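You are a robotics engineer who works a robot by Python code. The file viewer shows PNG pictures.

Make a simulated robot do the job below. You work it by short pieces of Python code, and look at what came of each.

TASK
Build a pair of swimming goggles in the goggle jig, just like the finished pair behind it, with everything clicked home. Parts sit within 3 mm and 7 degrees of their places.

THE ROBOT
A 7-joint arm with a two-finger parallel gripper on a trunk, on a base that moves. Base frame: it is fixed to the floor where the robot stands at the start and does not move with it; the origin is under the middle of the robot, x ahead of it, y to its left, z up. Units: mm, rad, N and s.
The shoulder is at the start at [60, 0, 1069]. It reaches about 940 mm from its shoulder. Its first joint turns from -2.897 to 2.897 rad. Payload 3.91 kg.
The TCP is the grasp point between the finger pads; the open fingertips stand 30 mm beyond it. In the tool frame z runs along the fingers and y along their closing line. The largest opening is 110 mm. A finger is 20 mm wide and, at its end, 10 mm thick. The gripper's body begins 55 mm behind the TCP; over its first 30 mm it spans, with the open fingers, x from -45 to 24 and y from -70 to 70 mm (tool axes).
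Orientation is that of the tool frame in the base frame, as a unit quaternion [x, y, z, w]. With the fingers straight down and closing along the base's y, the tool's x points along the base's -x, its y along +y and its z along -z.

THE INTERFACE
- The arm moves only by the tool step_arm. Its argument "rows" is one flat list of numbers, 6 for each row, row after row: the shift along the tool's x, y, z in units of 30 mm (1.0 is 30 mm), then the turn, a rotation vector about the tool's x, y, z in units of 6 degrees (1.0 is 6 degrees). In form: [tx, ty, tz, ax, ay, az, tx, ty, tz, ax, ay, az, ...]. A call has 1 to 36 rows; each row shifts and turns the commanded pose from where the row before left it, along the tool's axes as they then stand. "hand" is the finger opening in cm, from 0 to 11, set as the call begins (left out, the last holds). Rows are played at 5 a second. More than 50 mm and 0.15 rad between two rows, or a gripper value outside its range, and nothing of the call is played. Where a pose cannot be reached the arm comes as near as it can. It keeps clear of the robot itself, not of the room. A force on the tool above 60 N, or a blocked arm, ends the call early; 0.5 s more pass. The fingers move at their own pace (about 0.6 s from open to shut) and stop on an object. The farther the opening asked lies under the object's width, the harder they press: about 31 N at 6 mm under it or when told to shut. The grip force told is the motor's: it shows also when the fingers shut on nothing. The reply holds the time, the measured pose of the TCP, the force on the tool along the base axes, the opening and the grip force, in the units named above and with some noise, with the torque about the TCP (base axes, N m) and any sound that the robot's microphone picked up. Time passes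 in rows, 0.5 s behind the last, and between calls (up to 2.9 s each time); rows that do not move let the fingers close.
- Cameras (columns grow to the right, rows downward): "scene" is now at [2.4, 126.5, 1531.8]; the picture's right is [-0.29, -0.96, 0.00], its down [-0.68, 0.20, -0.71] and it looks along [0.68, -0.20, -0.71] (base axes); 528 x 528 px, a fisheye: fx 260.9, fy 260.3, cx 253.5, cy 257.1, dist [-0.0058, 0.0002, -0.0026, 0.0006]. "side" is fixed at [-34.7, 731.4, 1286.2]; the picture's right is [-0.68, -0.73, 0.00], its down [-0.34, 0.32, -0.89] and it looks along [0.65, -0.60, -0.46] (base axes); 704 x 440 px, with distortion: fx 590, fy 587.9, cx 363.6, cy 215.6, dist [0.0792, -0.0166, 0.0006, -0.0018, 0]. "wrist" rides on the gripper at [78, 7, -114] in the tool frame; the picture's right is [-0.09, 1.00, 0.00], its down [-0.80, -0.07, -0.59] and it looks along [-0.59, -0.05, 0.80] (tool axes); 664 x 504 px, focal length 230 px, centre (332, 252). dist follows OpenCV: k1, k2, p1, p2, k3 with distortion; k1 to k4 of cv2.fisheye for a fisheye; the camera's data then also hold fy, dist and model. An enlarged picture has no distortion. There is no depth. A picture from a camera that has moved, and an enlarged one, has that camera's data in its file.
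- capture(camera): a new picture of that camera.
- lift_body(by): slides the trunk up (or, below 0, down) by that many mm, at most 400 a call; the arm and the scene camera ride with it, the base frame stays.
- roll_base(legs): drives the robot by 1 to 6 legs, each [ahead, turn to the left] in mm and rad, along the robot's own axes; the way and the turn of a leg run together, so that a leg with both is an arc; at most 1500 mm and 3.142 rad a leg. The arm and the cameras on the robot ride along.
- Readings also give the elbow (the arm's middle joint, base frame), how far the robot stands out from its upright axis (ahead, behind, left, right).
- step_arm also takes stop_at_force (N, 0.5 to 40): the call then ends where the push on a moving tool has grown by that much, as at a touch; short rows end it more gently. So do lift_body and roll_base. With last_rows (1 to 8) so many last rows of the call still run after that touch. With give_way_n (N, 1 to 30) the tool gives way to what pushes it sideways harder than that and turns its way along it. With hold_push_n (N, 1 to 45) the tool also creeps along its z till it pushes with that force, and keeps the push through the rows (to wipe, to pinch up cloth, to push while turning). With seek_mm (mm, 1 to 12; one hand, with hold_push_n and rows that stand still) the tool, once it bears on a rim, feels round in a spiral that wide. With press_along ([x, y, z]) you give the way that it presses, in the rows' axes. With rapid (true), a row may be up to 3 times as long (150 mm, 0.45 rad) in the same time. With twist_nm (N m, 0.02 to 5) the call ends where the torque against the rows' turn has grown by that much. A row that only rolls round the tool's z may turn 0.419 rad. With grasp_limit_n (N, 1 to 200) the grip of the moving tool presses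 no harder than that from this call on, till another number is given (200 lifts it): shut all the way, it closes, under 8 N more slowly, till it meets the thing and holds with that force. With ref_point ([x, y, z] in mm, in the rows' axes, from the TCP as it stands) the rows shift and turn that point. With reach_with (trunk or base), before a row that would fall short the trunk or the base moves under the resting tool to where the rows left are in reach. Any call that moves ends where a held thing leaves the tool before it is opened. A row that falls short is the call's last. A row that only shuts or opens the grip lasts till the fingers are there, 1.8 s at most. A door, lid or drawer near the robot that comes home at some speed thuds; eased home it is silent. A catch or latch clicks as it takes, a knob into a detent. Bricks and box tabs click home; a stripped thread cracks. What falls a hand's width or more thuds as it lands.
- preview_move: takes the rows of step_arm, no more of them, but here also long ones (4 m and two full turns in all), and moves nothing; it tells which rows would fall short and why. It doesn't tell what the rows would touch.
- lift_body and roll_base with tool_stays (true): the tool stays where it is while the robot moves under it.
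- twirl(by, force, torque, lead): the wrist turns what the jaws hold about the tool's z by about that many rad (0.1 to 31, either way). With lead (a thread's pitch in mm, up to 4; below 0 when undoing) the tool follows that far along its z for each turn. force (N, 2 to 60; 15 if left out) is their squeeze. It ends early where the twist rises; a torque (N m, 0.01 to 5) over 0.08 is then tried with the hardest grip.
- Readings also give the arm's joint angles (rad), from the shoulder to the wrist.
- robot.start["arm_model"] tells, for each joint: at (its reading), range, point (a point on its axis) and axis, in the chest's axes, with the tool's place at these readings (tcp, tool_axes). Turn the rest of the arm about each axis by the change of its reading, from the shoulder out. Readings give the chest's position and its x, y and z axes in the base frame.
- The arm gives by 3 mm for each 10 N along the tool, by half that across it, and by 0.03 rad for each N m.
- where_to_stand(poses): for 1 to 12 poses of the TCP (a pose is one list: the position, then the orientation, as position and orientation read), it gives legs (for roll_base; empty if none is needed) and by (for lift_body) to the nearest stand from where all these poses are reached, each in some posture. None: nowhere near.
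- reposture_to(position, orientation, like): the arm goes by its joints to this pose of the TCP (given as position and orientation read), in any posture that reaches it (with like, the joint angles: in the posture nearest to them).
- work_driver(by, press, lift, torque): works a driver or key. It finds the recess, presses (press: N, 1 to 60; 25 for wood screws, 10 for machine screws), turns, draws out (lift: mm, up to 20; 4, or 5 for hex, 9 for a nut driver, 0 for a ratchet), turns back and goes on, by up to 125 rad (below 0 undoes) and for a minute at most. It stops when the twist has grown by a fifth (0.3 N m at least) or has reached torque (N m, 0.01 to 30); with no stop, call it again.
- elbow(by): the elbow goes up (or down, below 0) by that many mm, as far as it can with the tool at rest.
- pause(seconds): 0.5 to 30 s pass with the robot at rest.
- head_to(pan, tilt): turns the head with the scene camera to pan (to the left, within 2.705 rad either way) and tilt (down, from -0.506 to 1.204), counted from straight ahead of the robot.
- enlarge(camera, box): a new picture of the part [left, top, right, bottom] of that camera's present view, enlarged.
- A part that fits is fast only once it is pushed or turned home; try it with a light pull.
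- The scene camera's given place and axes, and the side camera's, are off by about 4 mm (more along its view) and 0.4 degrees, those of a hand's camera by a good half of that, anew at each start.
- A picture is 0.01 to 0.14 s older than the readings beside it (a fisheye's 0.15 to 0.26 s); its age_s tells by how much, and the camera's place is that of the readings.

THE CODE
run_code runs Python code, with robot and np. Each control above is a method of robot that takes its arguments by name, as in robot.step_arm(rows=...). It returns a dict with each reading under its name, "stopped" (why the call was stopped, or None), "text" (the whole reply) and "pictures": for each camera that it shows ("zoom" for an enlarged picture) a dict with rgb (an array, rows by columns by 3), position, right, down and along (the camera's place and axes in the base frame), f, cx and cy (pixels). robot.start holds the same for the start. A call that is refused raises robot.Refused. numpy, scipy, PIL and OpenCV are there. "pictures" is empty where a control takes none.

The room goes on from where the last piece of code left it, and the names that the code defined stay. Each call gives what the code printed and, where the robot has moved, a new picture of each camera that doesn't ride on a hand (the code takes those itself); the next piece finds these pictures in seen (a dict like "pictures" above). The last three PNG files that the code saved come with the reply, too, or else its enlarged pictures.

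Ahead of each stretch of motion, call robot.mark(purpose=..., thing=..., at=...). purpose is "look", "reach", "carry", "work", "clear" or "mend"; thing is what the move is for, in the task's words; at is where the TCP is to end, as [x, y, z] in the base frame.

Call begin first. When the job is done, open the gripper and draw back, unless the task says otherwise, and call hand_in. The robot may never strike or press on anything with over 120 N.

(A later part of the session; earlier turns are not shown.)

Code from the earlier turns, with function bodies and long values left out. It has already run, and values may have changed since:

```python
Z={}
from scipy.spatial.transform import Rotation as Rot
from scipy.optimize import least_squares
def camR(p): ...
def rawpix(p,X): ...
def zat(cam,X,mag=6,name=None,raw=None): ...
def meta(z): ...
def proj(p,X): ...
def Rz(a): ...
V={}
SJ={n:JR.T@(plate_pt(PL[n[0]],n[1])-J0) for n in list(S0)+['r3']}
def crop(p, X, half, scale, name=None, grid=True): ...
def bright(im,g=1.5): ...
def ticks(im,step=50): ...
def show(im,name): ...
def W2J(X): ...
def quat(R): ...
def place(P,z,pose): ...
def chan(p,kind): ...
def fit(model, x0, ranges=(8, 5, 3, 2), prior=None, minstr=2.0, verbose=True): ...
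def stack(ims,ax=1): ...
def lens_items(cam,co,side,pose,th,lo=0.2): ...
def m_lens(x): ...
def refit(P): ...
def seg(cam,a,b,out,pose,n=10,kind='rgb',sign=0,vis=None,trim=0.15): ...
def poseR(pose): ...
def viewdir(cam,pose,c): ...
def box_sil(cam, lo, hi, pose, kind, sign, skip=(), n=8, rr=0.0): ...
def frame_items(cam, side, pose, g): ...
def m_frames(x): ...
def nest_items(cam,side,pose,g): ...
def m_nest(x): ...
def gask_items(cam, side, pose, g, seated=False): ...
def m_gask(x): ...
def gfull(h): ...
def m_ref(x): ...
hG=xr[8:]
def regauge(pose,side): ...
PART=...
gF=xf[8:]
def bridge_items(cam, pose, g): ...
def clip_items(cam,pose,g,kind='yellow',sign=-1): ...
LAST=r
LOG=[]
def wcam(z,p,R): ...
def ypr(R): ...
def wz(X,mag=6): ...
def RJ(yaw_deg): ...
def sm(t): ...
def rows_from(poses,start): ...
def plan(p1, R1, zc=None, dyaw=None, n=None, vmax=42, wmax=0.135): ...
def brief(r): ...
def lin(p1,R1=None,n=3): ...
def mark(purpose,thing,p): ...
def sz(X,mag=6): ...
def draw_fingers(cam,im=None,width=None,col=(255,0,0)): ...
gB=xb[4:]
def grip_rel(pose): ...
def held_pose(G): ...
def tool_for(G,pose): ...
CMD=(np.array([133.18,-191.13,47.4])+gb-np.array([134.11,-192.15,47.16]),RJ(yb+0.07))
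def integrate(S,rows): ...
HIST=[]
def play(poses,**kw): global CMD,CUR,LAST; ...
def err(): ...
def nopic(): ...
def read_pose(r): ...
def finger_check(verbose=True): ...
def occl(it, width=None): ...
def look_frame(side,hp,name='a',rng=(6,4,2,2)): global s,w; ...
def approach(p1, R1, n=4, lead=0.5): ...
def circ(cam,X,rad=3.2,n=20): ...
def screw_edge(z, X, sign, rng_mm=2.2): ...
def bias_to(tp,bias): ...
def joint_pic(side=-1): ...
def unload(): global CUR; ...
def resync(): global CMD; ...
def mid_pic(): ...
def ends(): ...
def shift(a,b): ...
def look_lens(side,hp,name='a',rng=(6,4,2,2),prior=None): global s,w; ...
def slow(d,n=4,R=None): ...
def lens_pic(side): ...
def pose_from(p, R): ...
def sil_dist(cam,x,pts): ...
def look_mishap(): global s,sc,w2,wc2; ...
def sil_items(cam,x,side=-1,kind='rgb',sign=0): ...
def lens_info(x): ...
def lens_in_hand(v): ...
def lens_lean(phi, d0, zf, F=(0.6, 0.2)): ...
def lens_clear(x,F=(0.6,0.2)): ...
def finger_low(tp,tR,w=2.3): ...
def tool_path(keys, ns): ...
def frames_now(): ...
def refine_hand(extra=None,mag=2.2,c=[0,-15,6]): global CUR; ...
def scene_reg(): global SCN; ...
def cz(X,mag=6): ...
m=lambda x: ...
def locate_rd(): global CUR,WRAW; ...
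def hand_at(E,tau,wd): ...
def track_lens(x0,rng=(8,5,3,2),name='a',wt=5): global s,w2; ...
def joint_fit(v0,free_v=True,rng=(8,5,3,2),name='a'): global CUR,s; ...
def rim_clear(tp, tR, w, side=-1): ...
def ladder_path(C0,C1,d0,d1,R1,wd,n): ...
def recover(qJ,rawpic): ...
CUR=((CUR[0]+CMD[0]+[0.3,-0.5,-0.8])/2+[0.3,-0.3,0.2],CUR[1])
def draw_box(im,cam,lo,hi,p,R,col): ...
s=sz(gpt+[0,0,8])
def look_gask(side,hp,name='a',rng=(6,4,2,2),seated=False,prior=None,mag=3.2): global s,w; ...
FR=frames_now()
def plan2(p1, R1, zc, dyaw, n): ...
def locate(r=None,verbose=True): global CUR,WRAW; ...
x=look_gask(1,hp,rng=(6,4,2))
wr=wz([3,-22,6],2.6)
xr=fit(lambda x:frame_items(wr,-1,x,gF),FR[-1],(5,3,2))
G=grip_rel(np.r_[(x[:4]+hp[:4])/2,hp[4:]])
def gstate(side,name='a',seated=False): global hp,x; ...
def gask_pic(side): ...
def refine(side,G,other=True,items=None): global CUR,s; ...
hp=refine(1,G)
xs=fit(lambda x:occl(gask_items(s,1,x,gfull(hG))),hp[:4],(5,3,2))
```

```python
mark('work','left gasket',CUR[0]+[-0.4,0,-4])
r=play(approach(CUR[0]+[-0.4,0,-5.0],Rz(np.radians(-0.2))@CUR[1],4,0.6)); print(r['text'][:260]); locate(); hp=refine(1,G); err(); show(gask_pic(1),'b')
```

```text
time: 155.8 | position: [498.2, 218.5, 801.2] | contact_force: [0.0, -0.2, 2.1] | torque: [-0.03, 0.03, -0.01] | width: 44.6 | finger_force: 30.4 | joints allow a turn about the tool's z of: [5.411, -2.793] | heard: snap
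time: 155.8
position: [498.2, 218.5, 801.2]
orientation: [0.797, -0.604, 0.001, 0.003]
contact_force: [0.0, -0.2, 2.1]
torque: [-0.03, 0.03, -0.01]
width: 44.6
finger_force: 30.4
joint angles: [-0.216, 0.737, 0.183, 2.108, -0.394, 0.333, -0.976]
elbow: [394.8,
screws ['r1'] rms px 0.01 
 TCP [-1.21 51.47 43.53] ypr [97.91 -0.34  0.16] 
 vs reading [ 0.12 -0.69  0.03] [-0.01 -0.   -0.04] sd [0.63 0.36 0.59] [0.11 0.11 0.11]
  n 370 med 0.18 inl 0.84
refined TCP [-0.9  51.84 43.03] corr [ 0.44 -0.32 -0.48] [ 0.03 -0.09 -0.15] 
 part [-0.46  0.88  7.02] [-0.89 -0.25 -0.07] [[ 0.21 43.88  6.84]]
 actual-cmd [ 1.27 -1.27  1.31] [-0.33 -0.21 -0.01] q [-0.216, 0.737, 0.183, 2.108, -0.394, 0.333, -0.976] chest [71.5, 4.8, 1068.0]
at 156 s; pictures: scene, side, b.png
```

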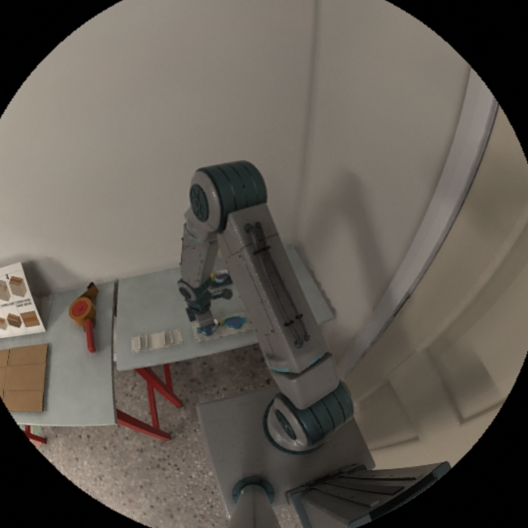

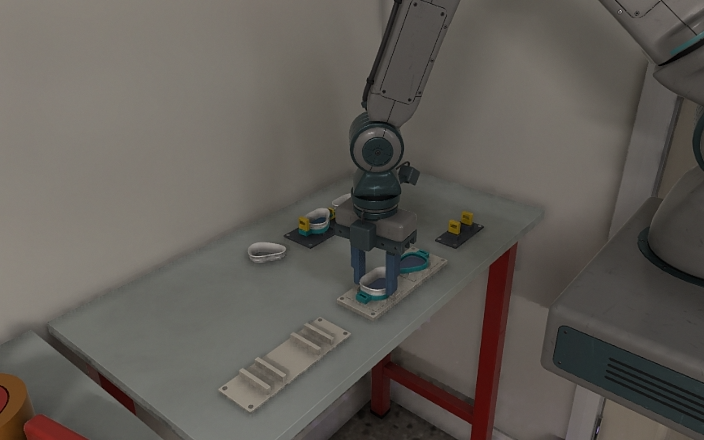

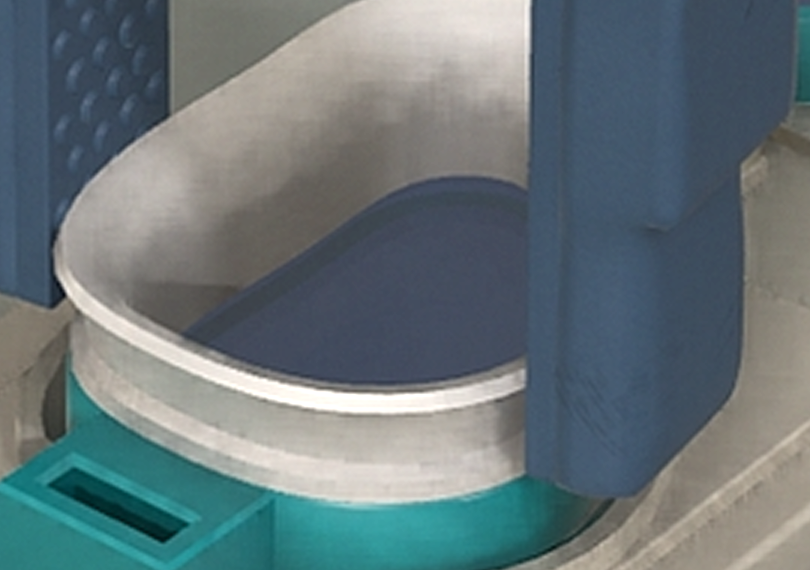

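```python
for i,(c_,r_) in enumerate(HIST):
    p_=W2J(r_['position']); print(i,r_['time'],np.round(p_,1),r_['contact_force'],r_['width'],r_.get('heard'),'heard' in r_['text'],r_['stopped'])
print(LAST.keys())
```

```text
0 9.2 [ 8.4  2.4 40.5] [0.6, 0.1, -0.4] 11.6 None False None
1 10.0 [10.   1.2 34.7] [-0.2, -0.2, -0.9] 11.6 None False None
2 11.4 [ 9.3  0.7 33.4] [1.2, 0.9, 0.7] 11.6 None False stopped in row 3: the force on the tool changed by as much as was asked; the commanded pose now lies on the row's line, as far along as the tool got
3 11.9 [ 9.3  0.8 33.2] [0.3, -0.7, -0.5] 62.0 None False None
4 15.2 [ 109.7 -303.1   36.6] [0.2, 0.2, -0.7] 62.0 None False None
5 16.1 [ 109.1 -300.8   25.5] [-0.5, -0.5, -0.7] 62.0 None False None
6 16.6 [ 109.3 -300.9   25.4] [-0.3, -1.1, -0.2] 44.3 None False None
7 23.5 [  4.  -46.6  51.8] [0.9, -0.3, -0.1] 44.1 None False None
8 24.9 [  1.1 -47.9  43. ] [0.0, 0.3, -0.2] 44.1 None False None
9 26.2 [  1.1 -47.5  34.7] [1.1, 0.5, 7.4] 44.1 None False None
10 27.1 [  1.1 -47.5  34.7] [-0.2, 2.1, 18.9] 44.1 None False None
11 28.3 [  1.1 -47.9  36.2] [0.4, 0.5, -0.4] 44.1 None False None
12 28.8 [  1.  -47.8  36.2] [0.7, 0.0, 0.4] 44.1 None False None
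13 29.3 [  1.6 -46.8  36.5] [0.2, -0.9, 0.2] 44.1 None False None
14 30.8 [  1.2 -45.6  33.5] [-1.6, 0.7, 28.9] 44.1 None False None
15 32.3 [  1.  -46.4  36.5] [0.0, 0.7, 0.8] 44.1 None False None
16 32.9 [  0.8 -47.2  36. ] [0.5, 0.5, 3.2] 44.1 None False None
17 33.5 [  0.8 -47.1  34.7] [0.6, 0.1, 2.0] 50.1 None False None
18 34.1 [  1.3 -46.8  37. ] [-0.7, -0.8, 1.1] 50.6 None False None
19 34.8 [  1.  -47.6  37.1] [-0.2, -0.5, -0.2] 50.6 None False None
20 35.7 [  1.7 -49.   37.7] [0.3, -0.1, -0.3] 44.2 None False None
21 36.7 [  1.8 -48.6  37.5] [-1.3, -1.6, 17.0] 44.2 None False None
22 37.5 [  1.8 -48.   34.3] [-4.4, -1.5, 25.8] 44.5 None False None
23 38.8 [  2.4 -48.2  37. ] [-0.2, 0.7, -0.7] 44.3 None False None
24 39.6 [  2.4 -47.2  41.1] [-0.5, -0.3, 0.1] 44.3 None False None
25 40.5 [  2.8 -47.6  50.3] [-0.2, -0.5, -0.5] 44.3 None False None
26 41.9 [  0.1 -49.2  40.5] [-0.1, -0.1, -0.3] 44.3 None False None
27 43.7 [  2.6 -47.6  35.8] [-1.0, -0.1, 0.4] 44.3 None False None
28 44.4 [  0.1 -49.   34. ] [-2.6, 0.2, 0.1] 55.2 None False None
29 45.5 [  3.2 -46.6  45.3] [0.6, 0.6, -0.5] 50.2 None False stopped in row 3: the held thing left the tool; the commanded pose is now the measured one
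30 46.7 [  8.1 -17.3  44.5] [-0.1, 0.0, 1.3] 0.0 None False None
31 47.9 [  8.9 -18.   41.7] [-0.7, 0.6, 16.9] 0.0 None False None
32 48.8 [  8.9 -17.9  41.5] [-3.4, -1.4, 36.7] 0.0 None False None
33 50.0 [  9.4 -17.2  54.1] [0.8, 0.5, 0.6] 0.0 None False None
34 53.9 [177.6 276.2  40.6] [-0.3, -0.2, 0.2] 61.8 None False None
35 54.8 [176.5 278.   26.4] [0.2, -0.7, 0.0] 61.8 None False None
36 55.5 [176.4 277.2  26.8] [0.7, -0.2, -0.3] 44.8 None False None
37 59.9 [ 1.5 47.4 54.5] [-0.3, 0.7, 0.6] 44.8 None False None
38 61.2 [ 3.1 46.8 40.3] [-0.6, 0.6, 0.4] 44.8 None False None
39 62.4 [ 1.8 45.3 37.4] [0.3, 0.9, 3.1] 44.8 None False None
40 63.2 [ 1.4 45.9 36.9] [0.6, 0.9, -0.5] 54.4 None False None
41 64.4 [ 1.3 46.3 45.2] [0.0, 1.7, 0.6] 54.4 None False None
42 65.5 [ 9.  20.  45.6] [1.5, 0.3, 0.0] 0.0 None False None
43 67.3 [10.6 19.  41. ] [-3.1, 1.1, 39.3] 0.0 None False None
44 68.4 [ 9.  19.4 44.2] [0.2, 0.1, 0.2] 0.0 None False None
45 69.9 [10.7  0.1 41.6] [0.1, -0.7, -0.2] 27.8 None False None
46 70.7 [10.7 -0.2 41.6] [0.0, -0.9, -0.2] 11.0 None False None
47 71.5 [ 8.8 -1.1 45.4] [0.3, -0.3, 0.4] 11.0 None False None
48 72.1 [ 9.8  1.2 44.6] [0.0, 0.1, -0.6] 11.0 None False None
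49 72.7 [11.1  1.2 42.8] [-1.3, 0.2, -0.9] 11.0 None False None
50 73.5 [11.3  1.6 42.8] [0.3, -0.4, -0.2] 52.2 None False None
51 76.0 [  1.4 181.3  44.8] [-0.9, -1.0, 0.2] 52.2 None False None
52 76.9 [  0.2 182.4  35.9] [0.7, 0.2, 0.0] 52.2 None False None
53 78.5 [ -0.4 184.4  36.4] [0.5, 0.4, -1.3] 37.2 None False None
54 81.4 [  2.9 -46.8  45.3] [0.4, -0.1, -0.4] 37.2 None False None
55 82.4 [  1.6 -45.4  41. ] [-1.3, -1.0, -0.5] 37.2 None False None
56 83.8 [  2.4 -44.2  42.3] [-0.3, -0.8, -0.3] 37.2 None False None
57 84.3 [  3.1 -45.5  41.3] [0.2, 0.1, 0.1] 37.2 None False None
58 85.1 [  2.5 -45.7  41.2] [-0.1, 0.1, -0.3] 46.7 None False None
59 90.7 [ 15.1 -47.1  47.6] [22.9, -0.6, 9.0] 9.3 None False None
60 91.7 [ 15.3 -48.4  43.3] [22.8, -1.7, 20.8] 9.4 None False None
61 95.3 [ 16.1 -48.2  36.6] [23.3, 2.9, 27.7] 8.8 None False None
62 97.4 [ 19.7 -47.2  38.8] [1.2, 1.8, 4.2] 7.4 None False None
63 98.0 [ 17.8 -47.4  38.1] [-0.1, -0.1, 0.2] 12.5 None False None
64 99.2 [ 18.5 -48.6  45.2] [1.1, -0.2, 0.1] 12.5 None False None
65 100.1 [ 14.3 -46.9  46.1] [-0.2, -0.1, 0.0] 12.5 None False None
66 101.6 [ 14.4 -46.7  46. ] [0.2, 0.0, -0.1] 1.4 None False None
67 104.7 [ 17.4 -57.8  40.9] [1.3, 0.0, 0.3] 1.4 None False None
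68 105.7 [ 13.9 -56.8  38.1] [0.1, -0.3, 0.0] 1.4 None False None
69 106.3 [ 11.  -56.3  38.1] [-0.8, -0.2, -0.5] 1.4 None False None
70 107.5 [ 11.2 -56.4  38.1] [-0.1, 0.8, -0.7] 5.8 None False None
71 109.7 [ 24.3 -43.8  51.4] [0.3, 0.7, 0.1] 5.8 None False None
72 110.9 [ 29.1 -46.7  46.6] [-0.4, -0.3, -0.1] 5.8 None False None
73 111.9 [ 29.1 -46.6  46.7] [-0.7, -0.1, 0.2] 1.5 None False None
74 114.0 [ 34.7 -50.3  41.5] [-0.3, 1.1, -0.4] 1.5 None False None
75 114.9 [ 35.  -49.8  40.2] [-1.0, 0.1, -0.8] 1.5 None False None
76 117.4 [ 24.8 -47.5  47.7] [-0.6, 0.1, -0.6] 7.1 None False None
77 119.5 [ 14.7 -49.7  47.2] [0.7, 0.5, -0.9] 13.9 None False None
78 120.7 [  4.4 -44.8  46.8] [0.2, -0.1, 1.1] 0.4 None False None
79 122.7 [  4.5 -47.5  35.6] [-1.7, -1.4, 29.3] 0.4 None False None
80 123.7 [  3.6 -46.8  55.3] [0.2, 0.3, 0.3] 0.4 None False None
81 127.2 [  6.9 283.6  43.7] [-0.3, -0.3, 0.3] 52.1 None False None
82 128.1 [  6.2 283.1  36.3] [-0.4, 0.6, 0.3] 52.1 None False None
83 129.9 [  7.1 282.9  36.9] [0.7, 0.5, 0.3] 37.4 None False None
84 132.8 [ 3.2 52.7 45.3] [0.2, 0.6, 0.2] 37.4 None False None
85 133.7 [ 0.8 53.1 40.8] [-0.6, -0.6, -0.3] 37.4 None False None
86 134.2 [ 0.8 53.2 40.8] [-0.4, 0.5, 0.5] 37.4 None False None
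87 135.1 [ 1.5 53.6 42.7] [0.4, -0.1, 0.6] 37.4 None False None
88 135.6 [ 1.  53.4 42.6] [-0.4, -0.4, -0.7] 46.4 None False None
89 136.6 [ 4.2 47.9 47.5] [0.3, -0.2, 0.0] 46.4 None False None
90 137.6 [ 4.1 47.8 47.5] [0.3, -0.2, 0.4] 0.0 None False None
91 139.5 [ 2.7 49.8 36.2] [-1.5, -1.0, 29.7] 0.0 None False None
92 140.5 [ 4.4 48.1 57.4] [-0.8, 0.3, -0.5] 0.0 None False None
93 144.7 [ 215.6 -313.7   46. ] [-0.2, -0.8, 0.6] 61.7 None False None
94 145.9 [ 215.4 -308.8   28.2] [-1.5, 0.6, 0.2] 61.7 None False None
95 147.1 [ 215.5 -308.8   28. ] [-0.2, 0.6, -0.3] 44.6 None False None
96 153.7 [ 0.2 49.4 48.5] [-0.3, -0.2, -0.2] 44.6 None False None
97 154.6 [ 1.2 52.5 46.9] [0.0, -0.2, 0.2] 44.6 None False None
98 155.8 [ 1.2 53.4 42.9] [0.0, -0.2, 2.1] 44.6 snap True None
dict_keys(['stopped', 'text', 'time', 'position', 'orientation', 'contact_force', 'torque', 'width', 'finger_force', 'joint angles', 'elbow', "joints allow a turn about the tool's z of", 'trunk travel left (down, up)', 'robot x, y, heading', 'stands out', 'chest position', 'chest axes', 'head pan, tilt', 'heard', 'pictures'])
at 156 s; pictures: none, as the robot has not moved
```

```python
print(gB); print(list(V.keys())); print(list(Z.keys()))
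a=crop(V['side_refM'],[217,-90,9],(50,45),9); ims=[bright(a['rgb'],1.6)]
for k in V:
    if 'bridge' in k.lower() or k.endswith('_br'):
        c=PART['bridge'][:3]+[0,0,8]; sc=V[k]['f']/np.linalg.norm(V[k]['position']-c); ims.append(bright(crop(V[k],c,(17*sc,17*sc),13/sc)['rgb'],1.6)); print(k,sc)
show(ims[0],'a'); show(stack(ims[1:]),'b')
show(stack([bright(wz([7,0,10],6)['rgb'],1.9)]),'c')
```

```text
[ 5.83  9.87  5.12  5.83  1.98 18.71]
['side_bridge', 'side_refL', 'side_refR', 'side_refM', 'side_frameL', 'side_frameR', 'side_gaskL', 'side_gaskR', 'side_jigM', 'side_jigL', 'side_jigR', 'side_clips', 'side_lensL', 'side_lensR', 'scene_bridge', 'scene_refL', 'scene_refR', 'scene_refM', 'scene_frameL', 'scene_frameR', 'scene_gaskL', 'scene_gaskR', 'scene_jigM', 'scene_jigL', 'scene_jigR', 'scene_clips', 'scene_lensL', 'scene_lensR', 'w0_jigM', 'w0_jigL', 'w0_jigR', 'w0_clips', 'w0_frameR', 'w0_gaskL', 'w0_bridge', 'w0_refL', 'side_tipL', 'side_tipR', 'wrist_tipL', 'wrist_tipR', 'scene_tipL', 'scene_tipR']
['s_ref1', 's_ref2', 's_parts', 's_clips', 's_lens', 's_frameL', 'c_ref', 'c_right', 'w0_jigR', 'w0_clips', 'c_jig', 'c', 'a', 'b', 'full']
side_bridge 3.093552644249543
scene_bridge 1.4714303962364228
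w0_bridge 2.7614338296529346
at 156 s; pictures: a.png, b.png, c.png
```

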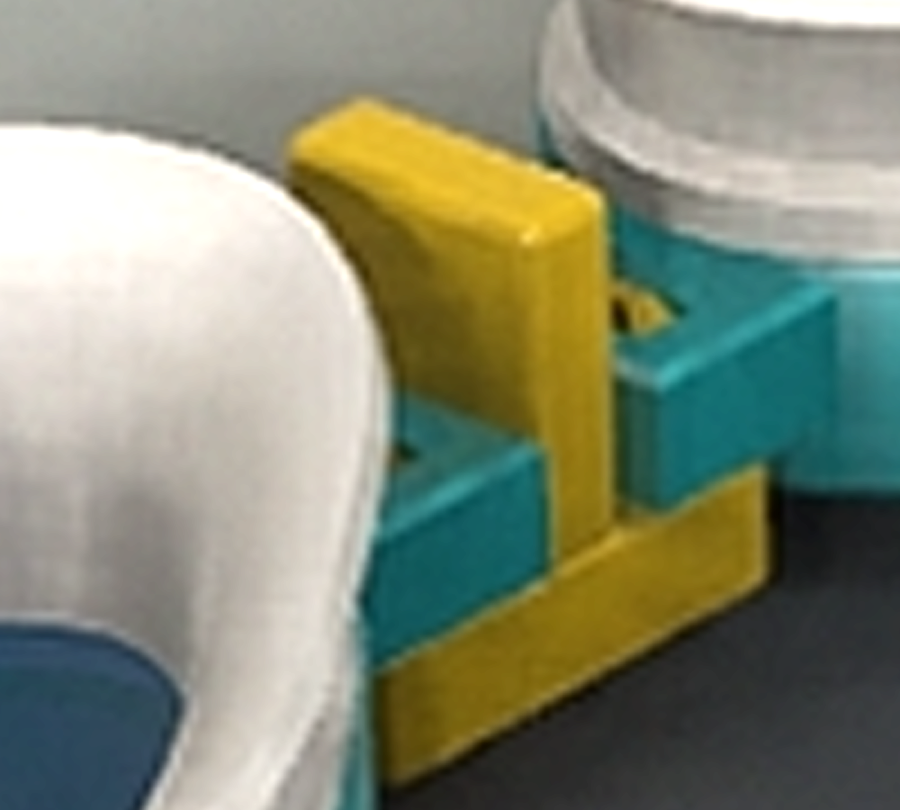

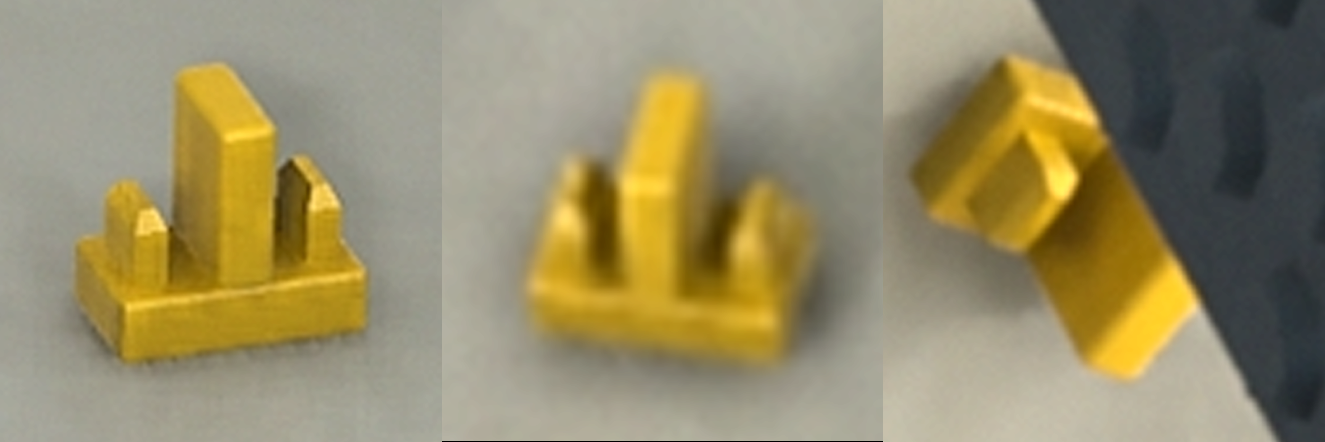

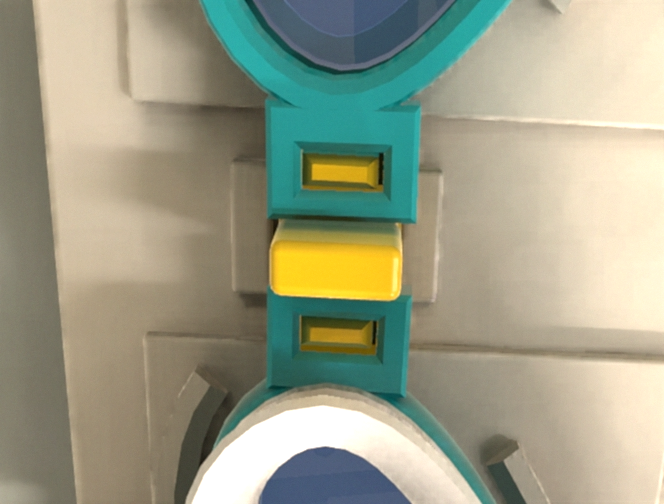

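```python
e0=ends(); j0=bright(wz([7,0,10],6)['rgb'],1.9); g0=gask_pic(1); P_seat=CUR[0].copy(); CMD_seat=CMD[0].copy()
mark('work','left gasket',CUR[0]+[0,0,1.8])
r=play(slow([0,0,3.0],3)); locate(); hp=refine(1,G); err(); e1=ends()
print([shift(a_,b_) for a_,b_ in zip(e0,e1)])
show(stack([g0,gask_pic(1)]),'a'); show(stack([j0,bright(wz([7,0,10],6)['rgb'],1.9)]),'b')
```

```text
time: 156.8 | position: [499.0, 218.1, 801.2] | contact_force: [0.9, 0.8, 0.4] | torque: [0.01, 0.02, 0.0] | width: 44.6 | finger_force: 30.7 | joints allow a turn about the tool's z of: [5.411, -2.618]
screws ['r1'] rms px 0.02 
 TCP [-0.11 51.75 44.07] ypr [97.96 -0.25  0.04] 
 vs reading [0.49 0.09 0.56] [-0.01 -0.04  0.01] sd [0.67 0.35 0.63] [0.11 0.11 0.11]
  n 297 med 0.21 inl 0.88
refined TCP [-0.36 51.09 43.72] corr [ 0.24 -0.56  0.22] [ 0.03 -0.15  0.21] 
 part [0.49 0.19 7.64] [-0.53 -0.16 -0.22] [[ 0.89 43.19  7.52]]
 actual-cmd [ 1.81 -2.01 -1.  ] [ 0.02 -0.12 -0.15] q [-0.215, 0.731, 0.185, 2.11, -0.394, 0.333, -0.976] chest [71.6, 4.9, 1068.0]
[(np.float64(-0.27), np.float64(1.45), 0.99), (np.float64(-0.07), np.float64(1.37), 1.0), (np.float64(0.0), np.float64(0.0), 1.0)]
at 157 s; pictures: scene, side, a.png, b.png
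```

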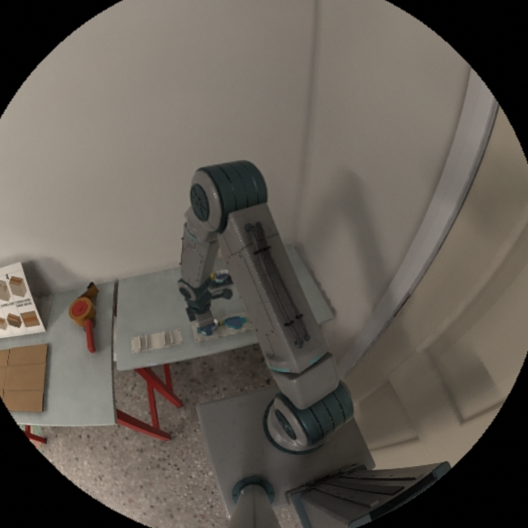

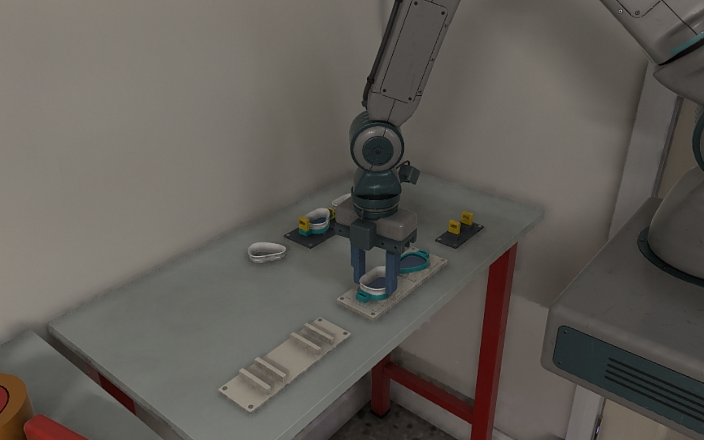

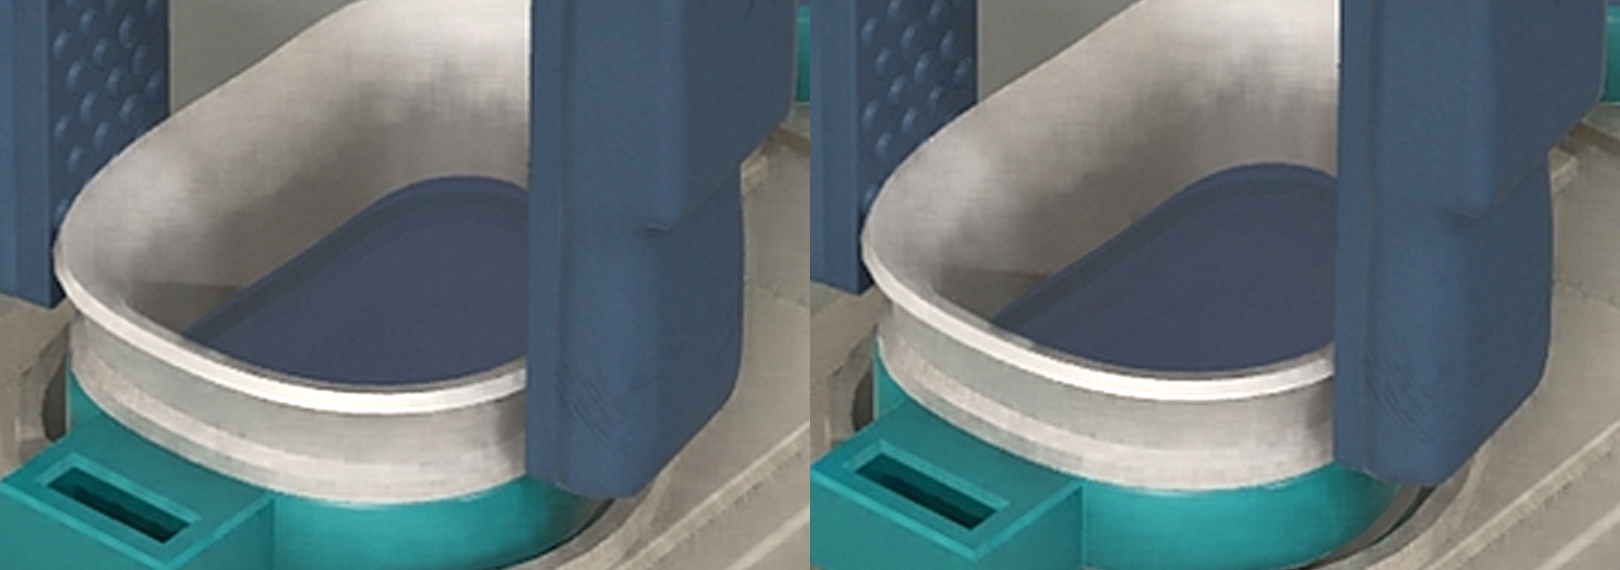

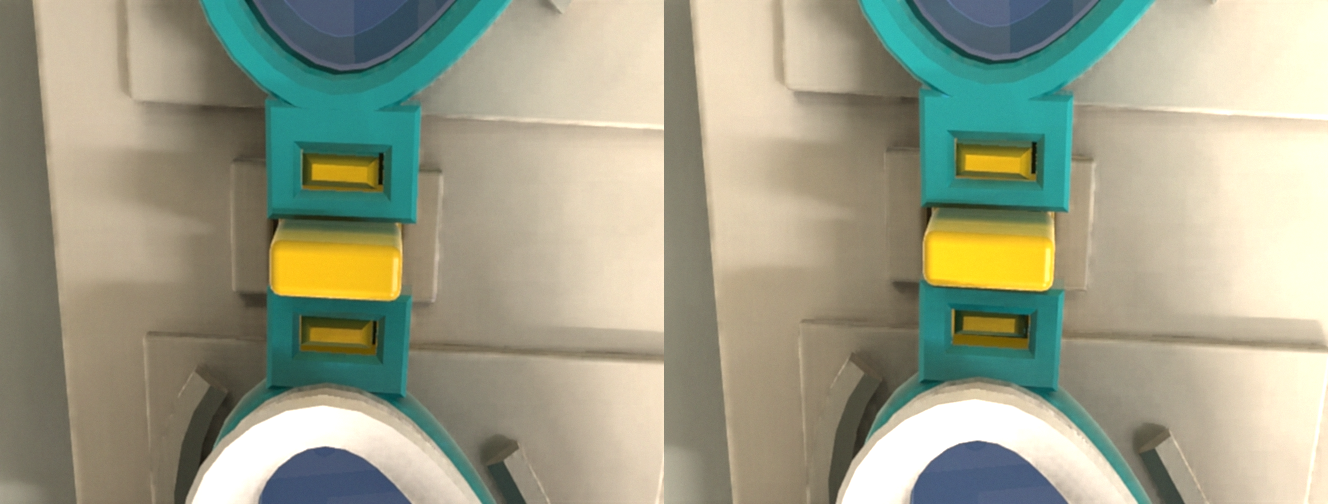

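```python
mark('work','left gasket',P_seat)
p_=CUR[0].copy(); Rh=CUR[1]
r=play([(p_+[0,0.1*min(i+1,2),-d_],Rh) for i,d_ in enumerate((1.5,3.5,5.5,7.3,8.0))]); locate(); hp=refine(1,G); err(); e2=ends()
print([shift(a_,b_) for a_,b_ in zip(e0,e2)])
show(stack([g0,gask_pic(1)]),'a'); show(stack([j0,bright(wz([7,0,10],6)['rgb'],1.9)]),'b')
```

```text
time: 158.0 | position: [498.8, 217.0, 799.8] | contact_force: [-0.7, -1.1, 20.3] | torque: [-0.03, 0.2, -0.03] | width: 44.6 | finger_force: 30.8 | joints allow a turn about the tool's z of: [5.411, -2.793]
screws ['r1'] rms px 0.02 
 TCP [-0.63 51.13 42.57] ypr [97.99 -0.08  0.05] 
 vs reading [0.32 0.54 0.47] [ 0.   -0.03  0.04] sd [0.65 0.36 0.61] [0.11 0.11 0.11]
  n 372 med 0.20 inl 0.87
refined TCP [-1.07 51.62 42.93] corr [-0.12  1.03  0.83] [-0.05 -0.06 -0.12] 
 part [-0.56  0.76  6.78] [-0.86 -0.08 -0.13] [[ 0.08 43.76  6.72]]
 actual-cmd [ 1.13 -1.7   6.21] [-0.31 -0.04 -0.06] q [-0.213, 0.738, 0.185, 2.107, -0.396, 0.332, -0.977] chest [71.0, 4.9, 1069.8]
[(np.float64(0.27), np.float64(0.0), 1.0), (np.float64(0.33), np.float64(0.08), 1.0), (np.float64(0.0), np.float64(0.0), 1.0)]
at 158 s; pictures: scene, side, a.png, b.png
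```

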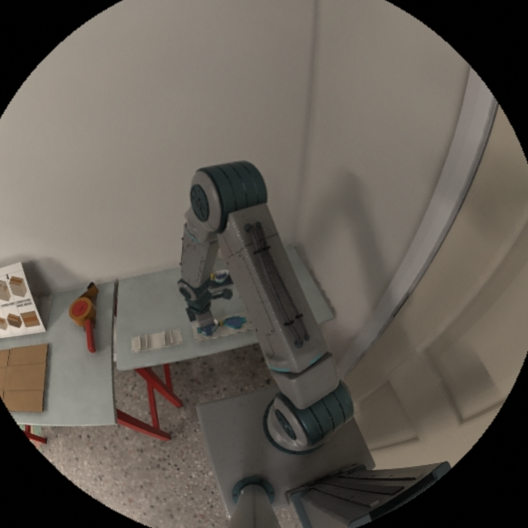

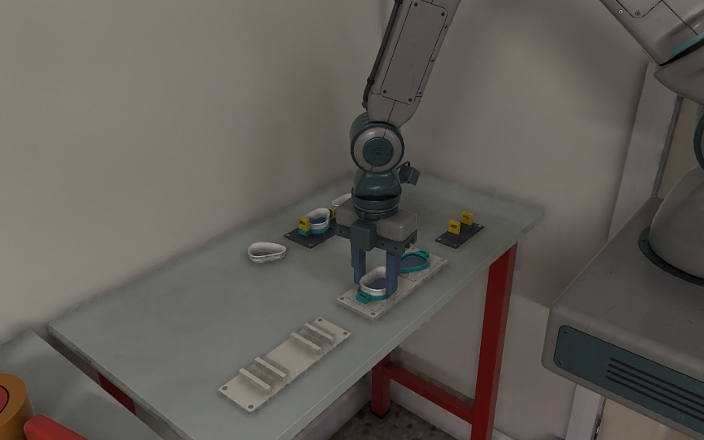

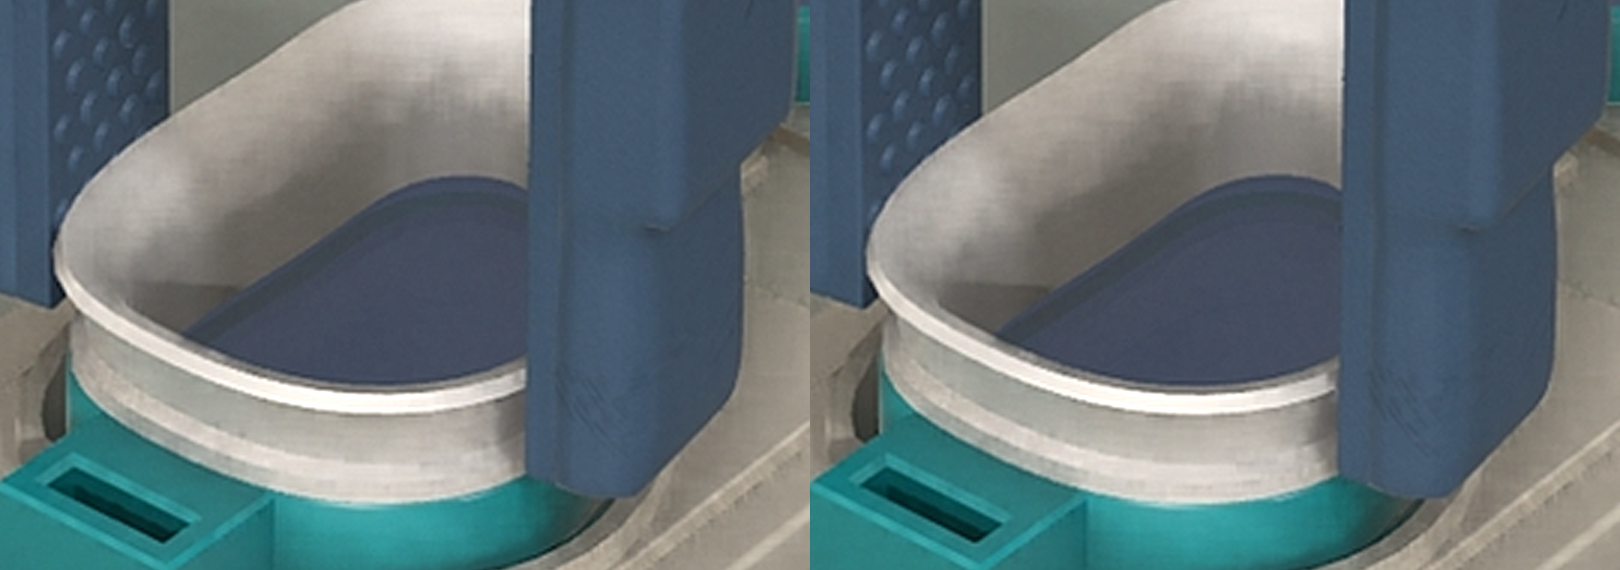

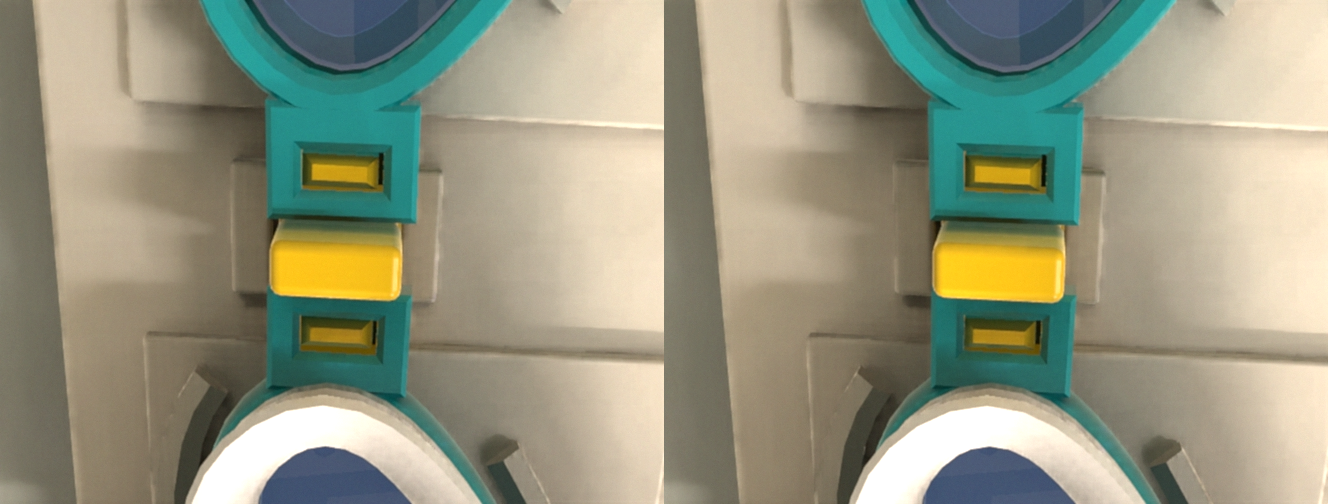

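```python
mark('clear','left gasket',CUR[0]+[0,0,25])
p_=CUR[0].copy(); play([(p_+[0,0,3],Rh),(p_+[0,0,5.0],Rh)]); CUR=(p_,Rh)
pg=PART['gaskR']; gp=np.r_[(pg[:3]+Rz(pg[3])@[-1.5,-50.5,0])[:2],28.6]; gR=RJ(np.degrees(pg[3])-99)
play([CUR],hand=6.2)
mark('reach','right gasket',gp)
ps=plan(gp+[0,0,19],gR,zc=72,n=12); pv=robot.preview_move(rows=rows_from(ps,CUR))['text']; print(pv)
print([np.round(p_,0) for p_,_ in ps[:5]])
if LAST['width']>55 and LAST['stopped'] is None:
    play(ps); locate(); err(); print('aim',gp+[0,0,19])
    x=look_gask(-1,pg); print(pg); show(bright(sz([0,0,8],5)['rgb'],1.4),'b'); show(bright(WRAW['rgb'],1.2),'c')
```

```text
time: 158.6 | position: [498.9, 217.1, 799.8] | contact_force: [-0.3, 0.0, 5.3] | torque: [0.01, 0.08, -0.04] | width: 44.6 | finger_force: 29.8 | joints allow a turn about the tool's z of: [5.411, -2.793]
time: 159.6 | position: [499.0, 217.4, 799.9] | contact_force: [0.5, -0.6, -0.2] | mean force: [-0.09, -0.07, 0.04] | torque: [-0.02, -0.03, 0.03] | width: 62.4 | finger_force: 0.1 | joints allow a turn about the tool's z of: [5.411, -2.618]
every row is in reach
[array([-1., 52., 47.]), array([-0., 52., 56.]), array([ 9., 53., 66.]), array([29., 56., 72.]), array([56., 59., 72.])]
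time: 162.5 | position: [718.2, 278.7, 802.3] | contact_force: [0.7, 0.4, -0.2] | torque: [0.01, -0.02, 0.02] | width: 62.4 | finger_force: 0.0 | joints allow a turn about the tool's z of: [4.014, -2.967]
screws ['r0', 'r1'] rms px 0.06 
 TCP [223.97  81.79  44.62] ypr [48.59 -0.12  0.34] 
 vs reading [-0.88  0.3   0.02] [0.   0.02 0.03] sd [0.14 0.11 0.28] [0.11 0.11 0.06]
 actual-cmd [ 1.93 -1.79 -1.55] [ 0.14 -0.16  0.28] q [-0.241, 1.103, 0.084, 1.182, -0.096, 0.867, -0.504] chest [70.7, 4.2, 1069.7]
aim [223.32  80.69  47.6 ]
  n 385 med 0.16 inl 0.95
gasket [194.58  39.14  -8.03] [147.2] centre [217.87  75.28  -8.03]
[194.66  39.08  -8.03   2.57]
at 163 s; pictures: scene, side, a.png, b.png, c.png
```

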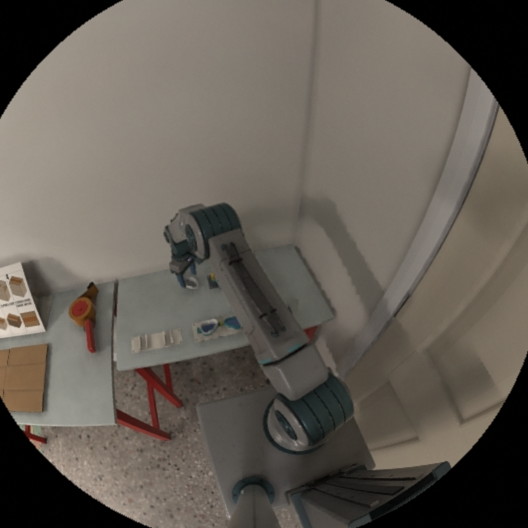

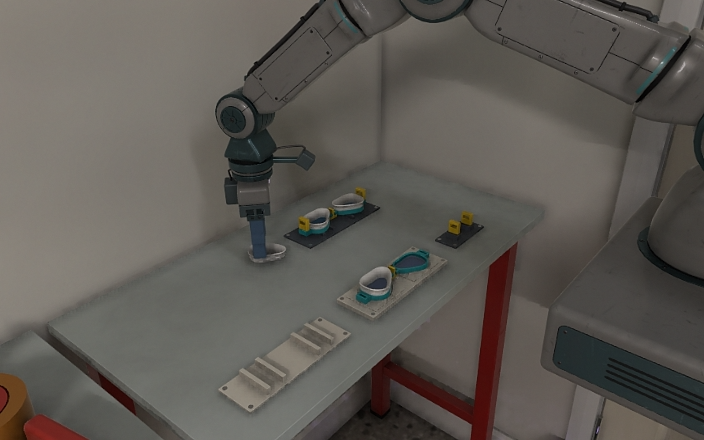

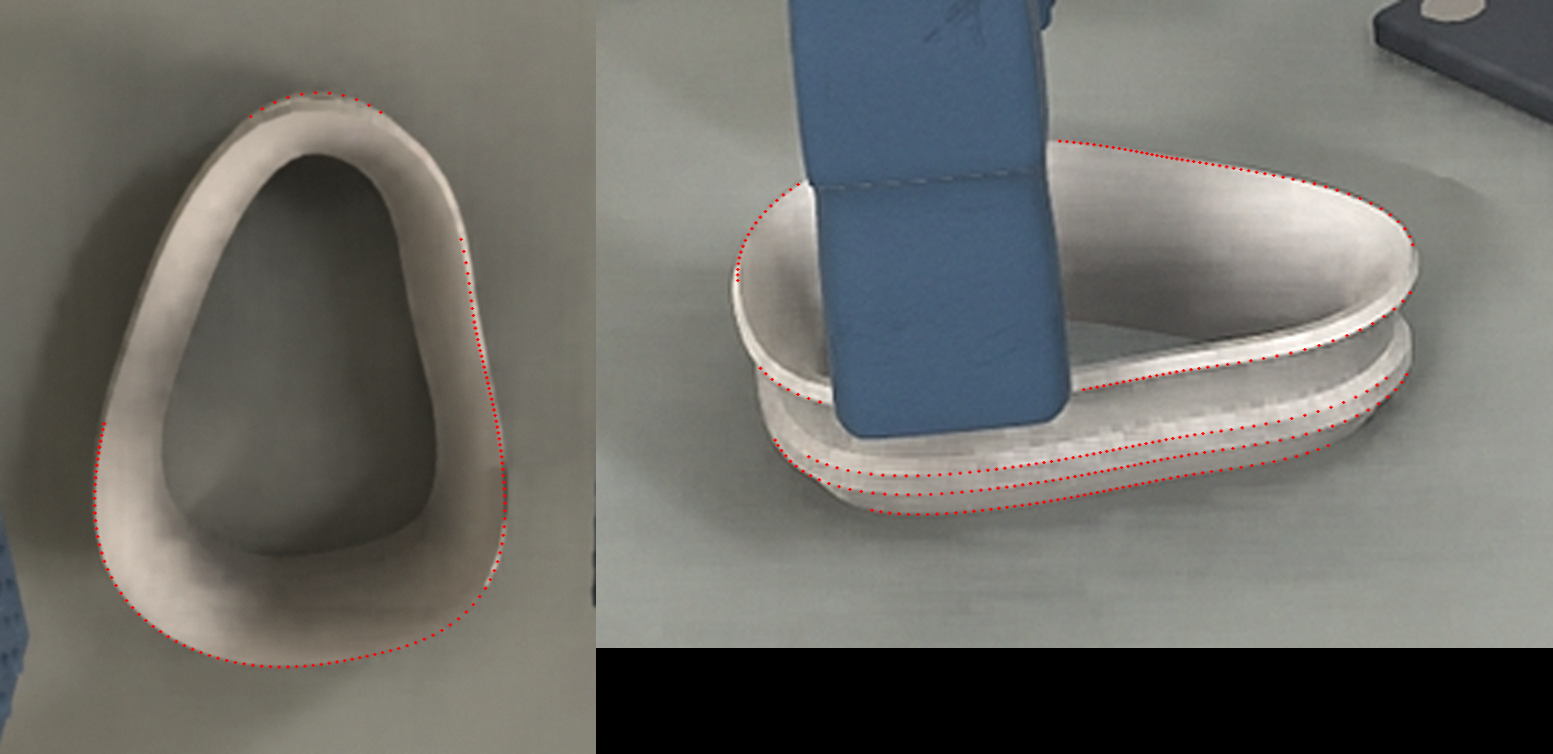

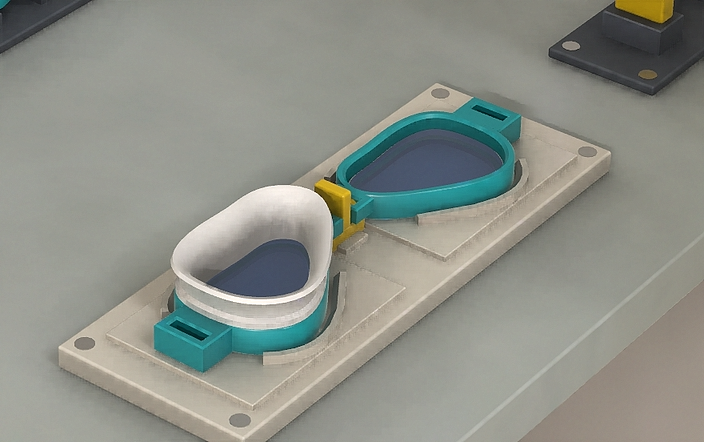

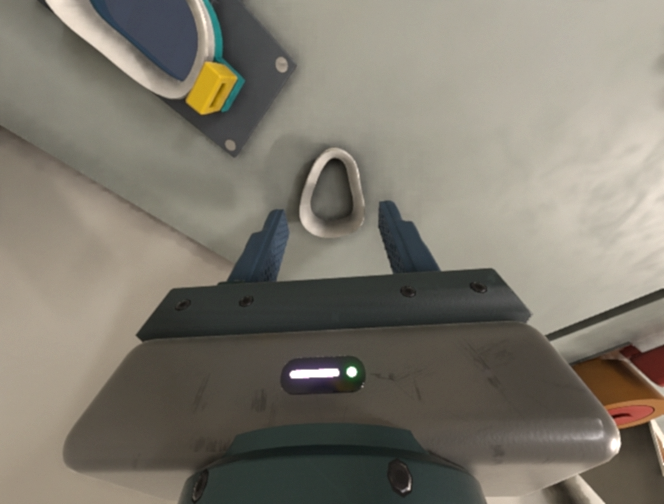

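```python
V['w_refclip']=wz([210,-11,20],5); show(bright(V['w_refclip']['rgb'],1.4),'a')
def avg_sz(X,n=4):
    zs=[sz(X) for _ in range(n)]; q=dict(zs[0]); q['rgb']=np.mean([z['rgb'] for z in zs],0).round().astype(np.uint8); return q
sa=avg_sz([7,0,9]); sb=avg_sz([217,-90,9]); ims=[]
for cam,c in ((sa,np.array([6.5,0,9])),(sb,np.array([217,-90,9]))):
    k=cam['f']/np.linalg.norm(cam['position']-c); ims.append(ticks(bright(crop(cam,c,(16*k,16*k),24/k)['rgb'],1.6)))
show(stack(ims),'b')
FR[-1]=frames_now()[-1]; FR[1]=np.r_[-0.56,0.76,2.25,np.radians(-0.86)]
sc_=avg_sz([0,-200,15]); show(bright(crop(sc_,[0,-200,12],(130,100),4)['rgb'],1.6),'c')
```

```text
n 187 med 0.44 inl 0.59
frame 1 [-0.54  1.07] -0.7468124821401676
  n 316 med 0.24 inl 0.84
frame -1 [-0.47  0.07] 0.45778987608560856
at 163 s; pictures: a.png, b.png, c.png
```

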